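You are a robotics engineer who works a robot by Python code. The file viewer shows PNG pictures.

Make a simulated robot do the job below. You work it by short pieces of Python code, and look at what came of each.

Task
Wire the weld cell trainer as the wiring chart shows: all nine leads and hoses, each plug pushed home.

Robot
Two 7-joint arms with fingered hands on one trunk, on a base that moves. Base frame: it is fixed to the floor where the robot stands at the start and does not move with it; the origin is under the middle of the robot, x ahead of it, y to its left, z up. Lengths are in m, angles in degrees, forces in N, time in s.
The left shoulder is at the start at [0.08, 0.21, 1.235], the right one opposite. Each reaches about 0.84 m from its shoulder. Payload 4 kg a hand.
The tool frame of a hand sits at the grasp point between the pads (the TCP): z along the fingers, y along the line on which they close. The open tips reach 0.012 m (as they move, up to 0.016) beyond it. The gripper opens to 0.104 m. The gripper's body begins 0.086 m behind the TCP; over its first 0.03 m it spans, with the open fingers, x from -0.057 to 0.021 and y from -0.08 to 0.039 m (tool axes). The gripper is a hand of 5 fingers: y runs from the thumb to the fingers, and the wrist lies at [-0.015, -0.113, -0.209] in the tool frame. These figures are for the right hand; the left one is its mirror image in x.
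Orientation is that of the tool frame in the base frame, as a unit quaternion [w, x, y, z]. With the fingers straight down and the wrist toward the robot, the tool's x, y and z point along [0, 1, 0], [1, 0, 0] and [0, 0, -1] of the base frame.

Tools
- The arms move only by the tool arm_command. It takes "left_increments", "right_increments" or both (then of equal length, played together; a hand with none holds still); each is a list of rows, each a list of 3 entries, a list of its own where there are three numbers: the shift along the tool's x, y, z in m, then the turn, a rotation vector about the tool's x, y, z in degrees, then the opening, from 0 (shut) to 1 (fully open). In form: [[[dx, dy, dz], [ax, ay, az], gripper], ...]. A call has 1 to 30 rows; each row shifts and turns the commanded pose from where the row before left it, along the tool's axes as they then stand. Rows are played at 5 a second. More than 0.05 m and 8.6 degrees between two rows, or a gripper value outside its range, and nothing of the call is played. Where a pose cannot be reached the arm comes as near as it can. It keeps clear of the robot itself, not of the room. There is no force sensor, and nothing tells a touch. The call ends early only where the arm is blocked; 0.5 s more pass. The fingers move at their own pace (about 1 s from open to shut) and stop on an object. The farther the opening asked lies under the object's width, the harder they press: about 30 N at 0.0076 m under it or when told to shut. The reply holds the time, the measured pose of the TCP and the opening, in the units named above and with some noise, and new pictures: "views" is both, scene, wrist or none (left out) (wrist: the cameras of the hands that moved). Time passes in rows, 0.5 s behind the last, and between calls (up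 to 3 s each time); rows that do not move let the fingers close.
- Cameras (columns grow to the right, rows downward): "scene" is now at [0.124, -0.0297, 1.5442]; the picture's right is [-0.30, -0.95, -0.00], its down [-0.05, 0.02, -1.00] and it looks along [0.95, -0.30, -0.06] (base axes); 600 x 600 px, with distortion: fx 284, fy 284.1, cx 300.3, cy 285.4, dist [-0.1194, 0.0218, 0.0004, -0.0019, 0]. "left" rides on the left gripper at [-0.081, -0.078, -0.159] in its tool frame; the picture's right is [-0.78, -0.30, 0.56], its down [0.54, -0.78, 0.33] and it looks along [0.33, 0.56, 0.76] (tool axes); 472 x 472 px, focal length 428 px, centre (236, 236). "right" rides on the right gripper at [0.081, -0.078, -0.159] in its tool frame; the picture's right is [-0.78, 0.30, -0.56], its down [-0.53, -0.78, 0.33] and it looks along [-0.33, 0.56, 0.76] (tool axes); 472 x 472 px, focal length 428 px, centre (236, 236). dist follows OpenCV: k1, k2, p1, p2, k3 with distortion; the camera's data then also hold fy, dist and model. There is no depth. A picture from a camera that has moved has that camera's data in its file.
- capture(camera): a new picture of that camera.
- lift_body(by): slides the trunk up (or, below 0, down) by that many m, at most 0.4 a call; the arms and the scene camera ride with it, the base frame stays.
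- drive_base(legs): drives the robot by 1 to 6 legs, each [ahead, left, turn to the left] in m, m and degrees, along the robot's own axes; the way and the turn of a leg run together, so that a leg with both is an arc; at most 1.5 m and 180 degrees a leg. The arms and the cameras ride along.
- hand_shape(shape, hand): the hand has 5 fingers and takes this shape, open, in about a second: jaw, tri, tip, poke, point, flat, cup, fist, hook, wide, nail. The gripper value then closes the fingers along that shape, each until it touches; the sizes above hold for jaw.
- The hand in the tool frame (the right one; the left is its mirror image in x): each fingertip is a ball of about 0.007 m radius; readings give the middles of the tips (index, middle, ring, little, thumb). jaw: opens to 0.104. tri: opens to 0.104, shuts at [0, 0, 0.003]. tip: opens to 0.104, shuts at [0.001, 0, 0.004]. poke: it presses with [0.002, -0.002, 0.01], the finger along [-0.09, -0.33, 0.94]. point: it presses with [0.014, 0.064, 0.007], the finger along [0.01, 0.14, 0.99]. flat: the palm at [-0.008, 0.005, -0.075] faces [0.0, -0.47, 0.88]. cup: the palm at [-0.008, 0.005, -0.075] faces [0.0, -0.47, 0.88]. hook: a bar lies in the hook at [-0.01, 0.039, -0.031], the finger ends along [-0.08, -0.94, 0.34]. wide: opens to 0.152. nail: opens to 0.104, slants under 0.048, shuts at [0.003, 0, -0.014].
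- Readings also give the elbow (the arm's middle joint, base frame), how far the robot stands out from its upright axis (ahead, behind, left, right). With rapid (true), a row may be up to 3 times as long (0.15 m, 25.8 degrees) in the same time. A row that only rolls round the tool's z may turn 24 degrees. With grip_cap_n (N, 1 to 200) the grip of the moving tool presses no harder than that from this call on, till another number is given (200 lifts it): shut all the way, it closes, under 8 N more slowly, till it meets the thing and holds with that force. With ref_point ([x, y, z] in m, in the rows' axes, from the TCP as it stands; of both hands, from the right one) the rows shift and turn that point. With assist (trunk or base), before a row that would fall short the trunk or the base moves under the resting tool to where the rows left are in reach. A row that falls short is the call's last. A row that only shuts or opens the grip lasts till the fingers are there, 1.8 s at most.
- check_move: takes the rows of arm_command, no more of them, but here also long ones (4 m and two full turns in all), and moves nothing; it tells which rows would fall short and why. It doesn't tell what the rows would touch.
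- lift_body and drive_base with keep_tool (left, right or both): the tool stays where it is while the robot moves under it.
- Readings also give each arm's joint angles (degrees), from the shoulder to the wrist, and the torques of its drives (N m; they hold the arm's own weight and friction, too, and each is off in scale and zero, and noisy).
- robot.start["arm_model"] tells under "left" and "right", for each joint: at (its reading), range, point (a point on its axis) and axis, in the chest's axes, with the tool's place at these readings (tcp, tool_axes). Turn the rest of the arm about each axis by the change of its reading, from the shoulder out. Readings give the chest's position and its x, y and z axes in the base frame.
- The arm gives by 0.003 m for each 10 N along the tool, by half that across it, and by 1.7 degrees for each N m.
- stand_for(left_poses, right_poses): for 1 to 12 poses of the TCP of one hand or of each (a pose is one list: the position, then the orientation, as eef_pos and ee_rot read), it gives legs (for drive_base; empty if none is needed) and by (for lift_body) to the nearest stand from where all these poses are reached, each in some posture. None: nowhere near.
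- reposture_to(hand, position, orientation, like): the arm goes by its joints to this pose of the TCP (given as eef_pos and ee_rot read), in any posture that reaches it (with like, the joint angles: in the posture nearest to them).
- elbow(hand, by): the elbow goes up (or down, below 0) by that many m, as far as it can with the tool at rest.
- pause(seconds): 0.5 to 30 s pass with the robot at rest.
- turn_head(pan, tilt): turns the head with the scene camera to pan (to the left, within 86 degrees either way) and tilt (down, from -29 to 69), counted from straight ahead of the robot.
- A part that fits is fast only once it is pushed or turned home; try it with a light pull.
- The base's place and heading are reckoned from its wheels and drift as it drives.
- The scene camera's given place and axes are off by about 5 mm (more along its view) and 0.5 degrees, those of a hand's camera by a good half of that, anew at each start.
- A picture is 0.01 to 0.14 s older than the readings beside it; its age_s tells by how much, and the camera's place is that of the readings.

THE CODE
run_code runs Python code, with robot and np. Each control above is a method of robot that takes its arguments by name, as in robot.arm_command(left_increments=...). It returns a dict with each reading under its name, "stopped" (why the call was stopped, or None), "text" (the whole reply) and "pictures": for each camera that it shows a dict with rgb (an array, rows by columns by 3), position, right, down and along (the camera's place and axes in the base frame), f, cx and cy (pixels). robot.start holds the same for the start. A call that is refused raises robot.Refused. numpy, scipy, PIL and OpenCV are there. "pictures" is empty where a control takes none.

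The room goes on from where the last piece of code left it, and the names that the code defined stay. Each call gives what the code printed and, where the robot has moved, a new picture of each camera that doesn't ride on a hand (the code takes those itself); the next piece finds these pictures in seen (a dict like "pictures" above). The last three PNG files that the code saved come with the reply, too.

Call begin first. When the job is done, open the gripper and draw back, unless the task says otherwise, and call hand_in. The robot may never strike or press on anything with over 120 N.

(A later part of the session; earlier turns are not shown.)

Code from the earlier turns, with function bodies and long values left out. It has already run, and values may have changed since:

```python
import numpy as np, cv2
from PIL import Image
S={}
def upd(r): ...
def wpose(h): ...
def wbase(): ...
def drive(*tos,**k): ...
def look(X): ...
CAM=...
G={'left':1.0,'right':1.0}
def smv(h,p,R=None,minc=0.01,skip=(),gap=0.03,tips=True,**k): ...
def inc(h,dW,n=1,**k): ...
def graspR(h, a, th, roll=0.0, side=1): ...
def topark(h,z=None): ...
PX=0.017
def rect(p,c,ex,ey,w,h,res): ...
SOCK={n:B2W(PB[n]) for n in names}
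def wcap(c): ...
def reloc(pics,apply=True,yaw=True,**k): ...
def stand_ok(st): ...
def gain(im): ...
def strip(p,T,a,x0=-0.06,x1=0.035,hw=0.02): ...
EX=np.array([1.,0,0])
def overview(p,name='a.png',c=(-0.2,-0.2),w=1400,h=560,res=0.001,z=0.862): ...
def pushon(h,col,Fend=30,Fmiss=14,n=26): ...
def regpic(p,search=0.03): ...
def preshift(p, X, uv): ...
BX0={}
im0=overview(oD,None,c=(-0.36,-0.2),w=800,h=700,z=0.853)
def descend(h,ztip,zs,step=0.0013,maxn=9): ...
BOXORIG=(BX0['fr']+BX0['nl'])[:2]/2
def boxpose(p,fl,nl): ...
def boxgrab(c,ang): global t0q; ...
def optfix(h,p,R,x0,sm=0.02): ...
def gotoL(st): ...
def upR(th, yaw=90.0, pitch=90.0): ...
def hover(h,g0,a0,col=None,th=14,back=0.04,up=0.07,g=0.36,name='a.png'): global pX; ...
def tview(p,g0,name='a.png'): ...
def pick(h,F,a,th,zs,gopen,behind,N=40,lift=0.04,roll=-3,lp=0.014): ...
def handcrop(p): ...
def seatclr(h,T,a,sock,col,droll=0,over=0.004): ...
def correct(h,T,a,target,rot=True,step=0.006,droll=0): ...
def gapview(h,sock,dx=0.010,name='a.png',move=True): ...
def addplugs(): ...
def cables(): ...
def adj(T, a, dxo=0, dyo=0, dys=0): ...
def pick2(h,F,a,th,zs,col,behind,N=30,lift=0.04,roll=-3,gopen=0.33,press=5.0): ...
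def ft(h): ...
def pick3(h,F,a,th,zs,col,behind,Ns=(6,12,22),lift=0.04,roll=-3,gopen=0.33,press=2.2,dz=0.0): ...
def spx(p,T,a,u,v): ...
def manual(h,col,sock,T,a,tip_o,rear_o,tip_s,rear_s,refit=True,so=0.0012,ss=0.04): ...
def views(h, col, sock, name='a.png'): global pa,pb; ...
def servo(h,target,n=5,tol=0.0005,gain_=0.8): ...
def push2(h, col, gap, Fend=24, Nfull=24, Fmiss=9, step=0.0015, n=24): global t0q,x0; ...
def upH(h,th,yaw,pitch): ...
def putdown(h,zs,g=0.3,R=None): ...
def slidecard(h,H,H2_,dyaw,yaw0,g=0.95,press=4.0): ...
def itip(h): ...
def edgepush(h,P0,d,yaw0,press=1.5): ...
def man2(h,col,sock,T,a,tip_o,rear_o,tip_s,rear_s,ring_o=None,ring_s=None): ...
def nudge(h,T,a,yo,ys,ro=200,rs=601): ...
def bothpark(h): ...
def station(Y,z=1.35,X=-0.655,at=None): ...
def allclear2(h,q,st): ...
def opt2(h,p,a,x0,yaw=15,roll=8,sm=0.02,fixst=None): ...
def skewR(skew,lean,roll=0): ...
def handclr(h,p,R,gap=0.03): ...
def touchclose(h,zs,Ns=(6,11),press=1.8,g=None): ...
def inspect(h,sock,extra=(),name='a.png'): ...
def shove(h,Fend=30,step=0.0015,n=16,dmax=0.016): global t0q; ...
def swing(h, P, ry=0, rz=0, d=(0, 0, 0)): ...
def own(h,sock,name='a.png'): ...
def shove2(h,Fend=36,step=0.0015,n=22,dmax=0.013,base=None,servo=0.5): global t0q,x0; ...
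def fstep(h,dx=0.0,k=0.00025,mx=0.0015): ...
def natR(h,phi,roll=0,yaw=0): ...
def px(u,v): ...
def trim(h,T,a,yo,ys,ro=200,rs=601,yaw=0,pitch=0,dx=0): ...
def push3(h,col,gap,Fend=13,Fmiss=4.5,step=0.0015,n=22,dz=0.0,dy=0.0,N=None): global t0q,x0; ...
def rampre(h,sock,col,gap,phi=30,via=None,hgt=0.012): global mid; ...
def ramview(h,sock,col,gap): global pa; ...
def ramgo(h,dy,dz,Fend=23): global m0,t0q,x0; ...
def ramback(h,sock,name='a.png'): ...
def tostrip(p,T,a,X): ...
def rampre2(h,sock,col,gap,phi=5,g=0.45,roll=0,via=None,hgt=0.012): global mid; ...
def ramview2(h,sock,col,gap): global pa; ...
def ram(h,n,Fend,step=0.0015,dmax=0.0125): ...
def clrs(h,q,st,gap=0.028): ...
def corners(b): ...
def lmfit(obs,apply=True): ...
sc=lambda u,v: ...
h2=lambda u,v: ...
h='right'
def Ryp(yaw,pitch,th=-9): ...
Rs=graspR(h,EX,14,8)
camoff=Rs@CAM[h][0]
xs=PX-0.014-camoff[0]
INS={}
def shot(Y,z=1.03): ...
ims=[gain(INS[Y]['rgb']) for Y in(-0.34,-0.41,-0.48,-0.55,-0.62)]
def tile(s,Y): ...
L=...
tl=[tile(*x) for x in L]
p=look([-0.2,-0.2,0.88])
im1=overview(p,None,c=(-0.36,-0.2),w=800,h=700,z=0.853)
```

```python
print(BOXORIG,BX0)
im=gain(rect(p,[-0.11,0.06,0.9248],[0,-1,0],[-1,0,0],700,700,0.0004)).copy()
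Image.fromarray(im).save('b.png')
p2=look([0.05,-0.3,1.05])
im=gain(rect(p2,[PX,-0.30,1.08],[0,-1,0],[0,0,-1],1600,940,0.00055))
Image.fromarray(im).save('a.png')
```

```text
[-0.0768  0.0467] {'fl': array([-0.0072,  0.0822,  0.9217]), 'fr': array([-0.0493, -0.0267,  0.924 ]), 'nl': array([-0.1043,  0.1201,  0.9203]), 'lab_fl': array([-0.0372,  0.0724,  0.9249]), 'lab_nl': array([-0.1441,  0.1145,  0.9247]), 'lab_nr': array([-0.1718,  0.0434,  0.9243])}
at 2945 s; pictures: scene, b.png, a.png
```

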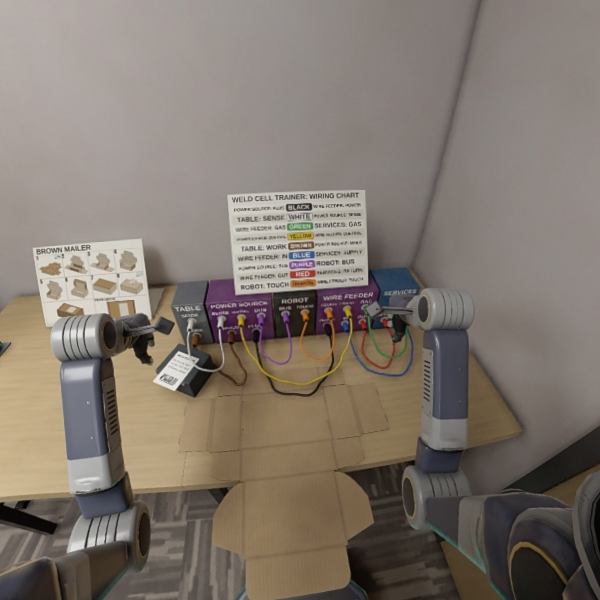

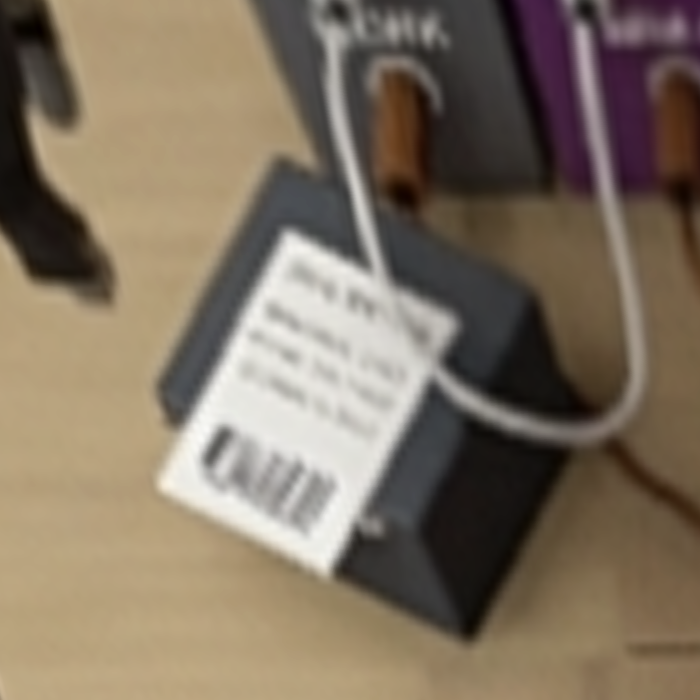

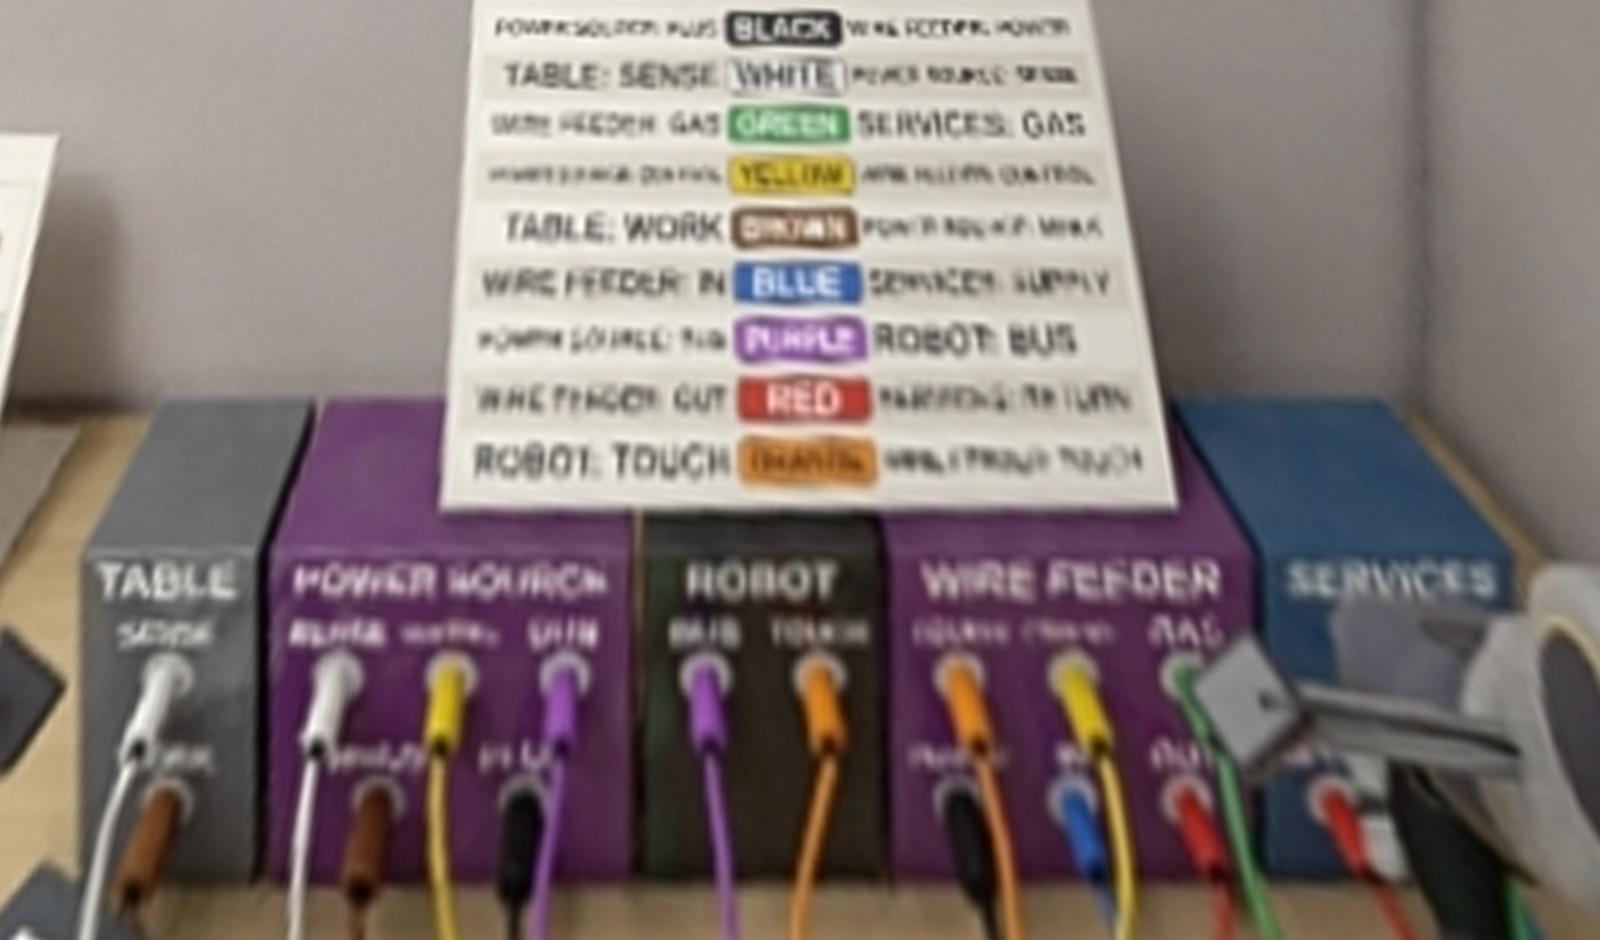

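```python
drive([-0.88,-0.20,0])
G['left']=G['right']=1.0
upd(robot.arm_command(left_increments=[[[0,0,0],[0,0,0],1.0]]*2,right_increments=[[[0,0,0],[0,0,0],1.0]]*2))
upd(robot.pause(seconds=5))
p=look([-0.05,-0.28,0.93]); print(wbase(),wpose('left')[0],wpose('right')[0],S['left_grip_width'],S['right_grip_width'])
im=gain(rect(p,[PX,-0.30,0.95],[0,-1,0],[0,0,-1],1500,600,0.0006)); Image.fromarray(im).save('a.png')
```

```text
base [-0.8808 -0.2028 -0.3465]
[-0.8806 -0.2027 -0.3465] [-0.337   0.0765  1.1064] [-0.3403 -0.4729  1.109 ] 0.099 0.101
at 2959 s; pictures: scene, a.png
```

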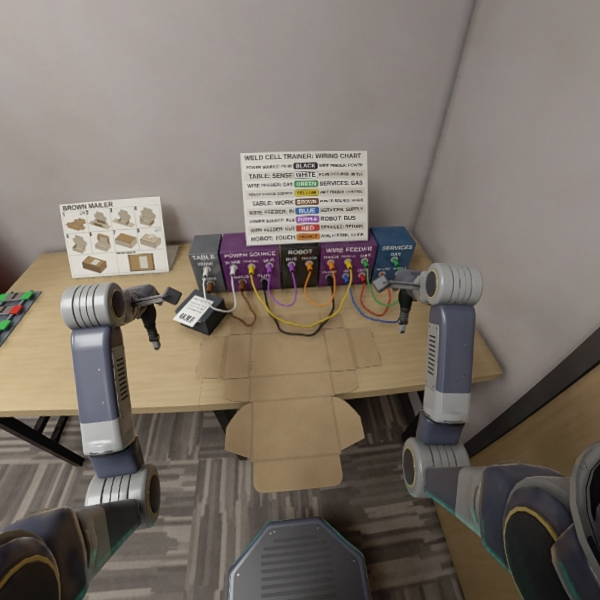

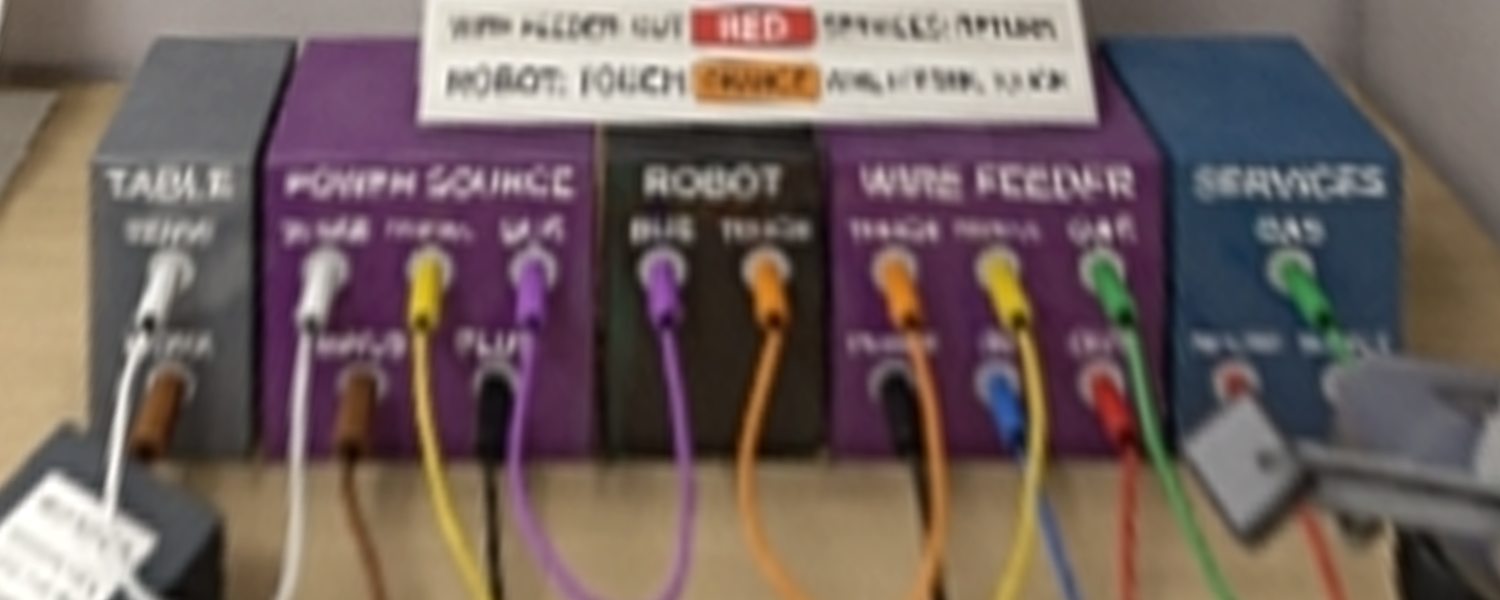

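Request:
hand_in()

```text
Handed in.
```

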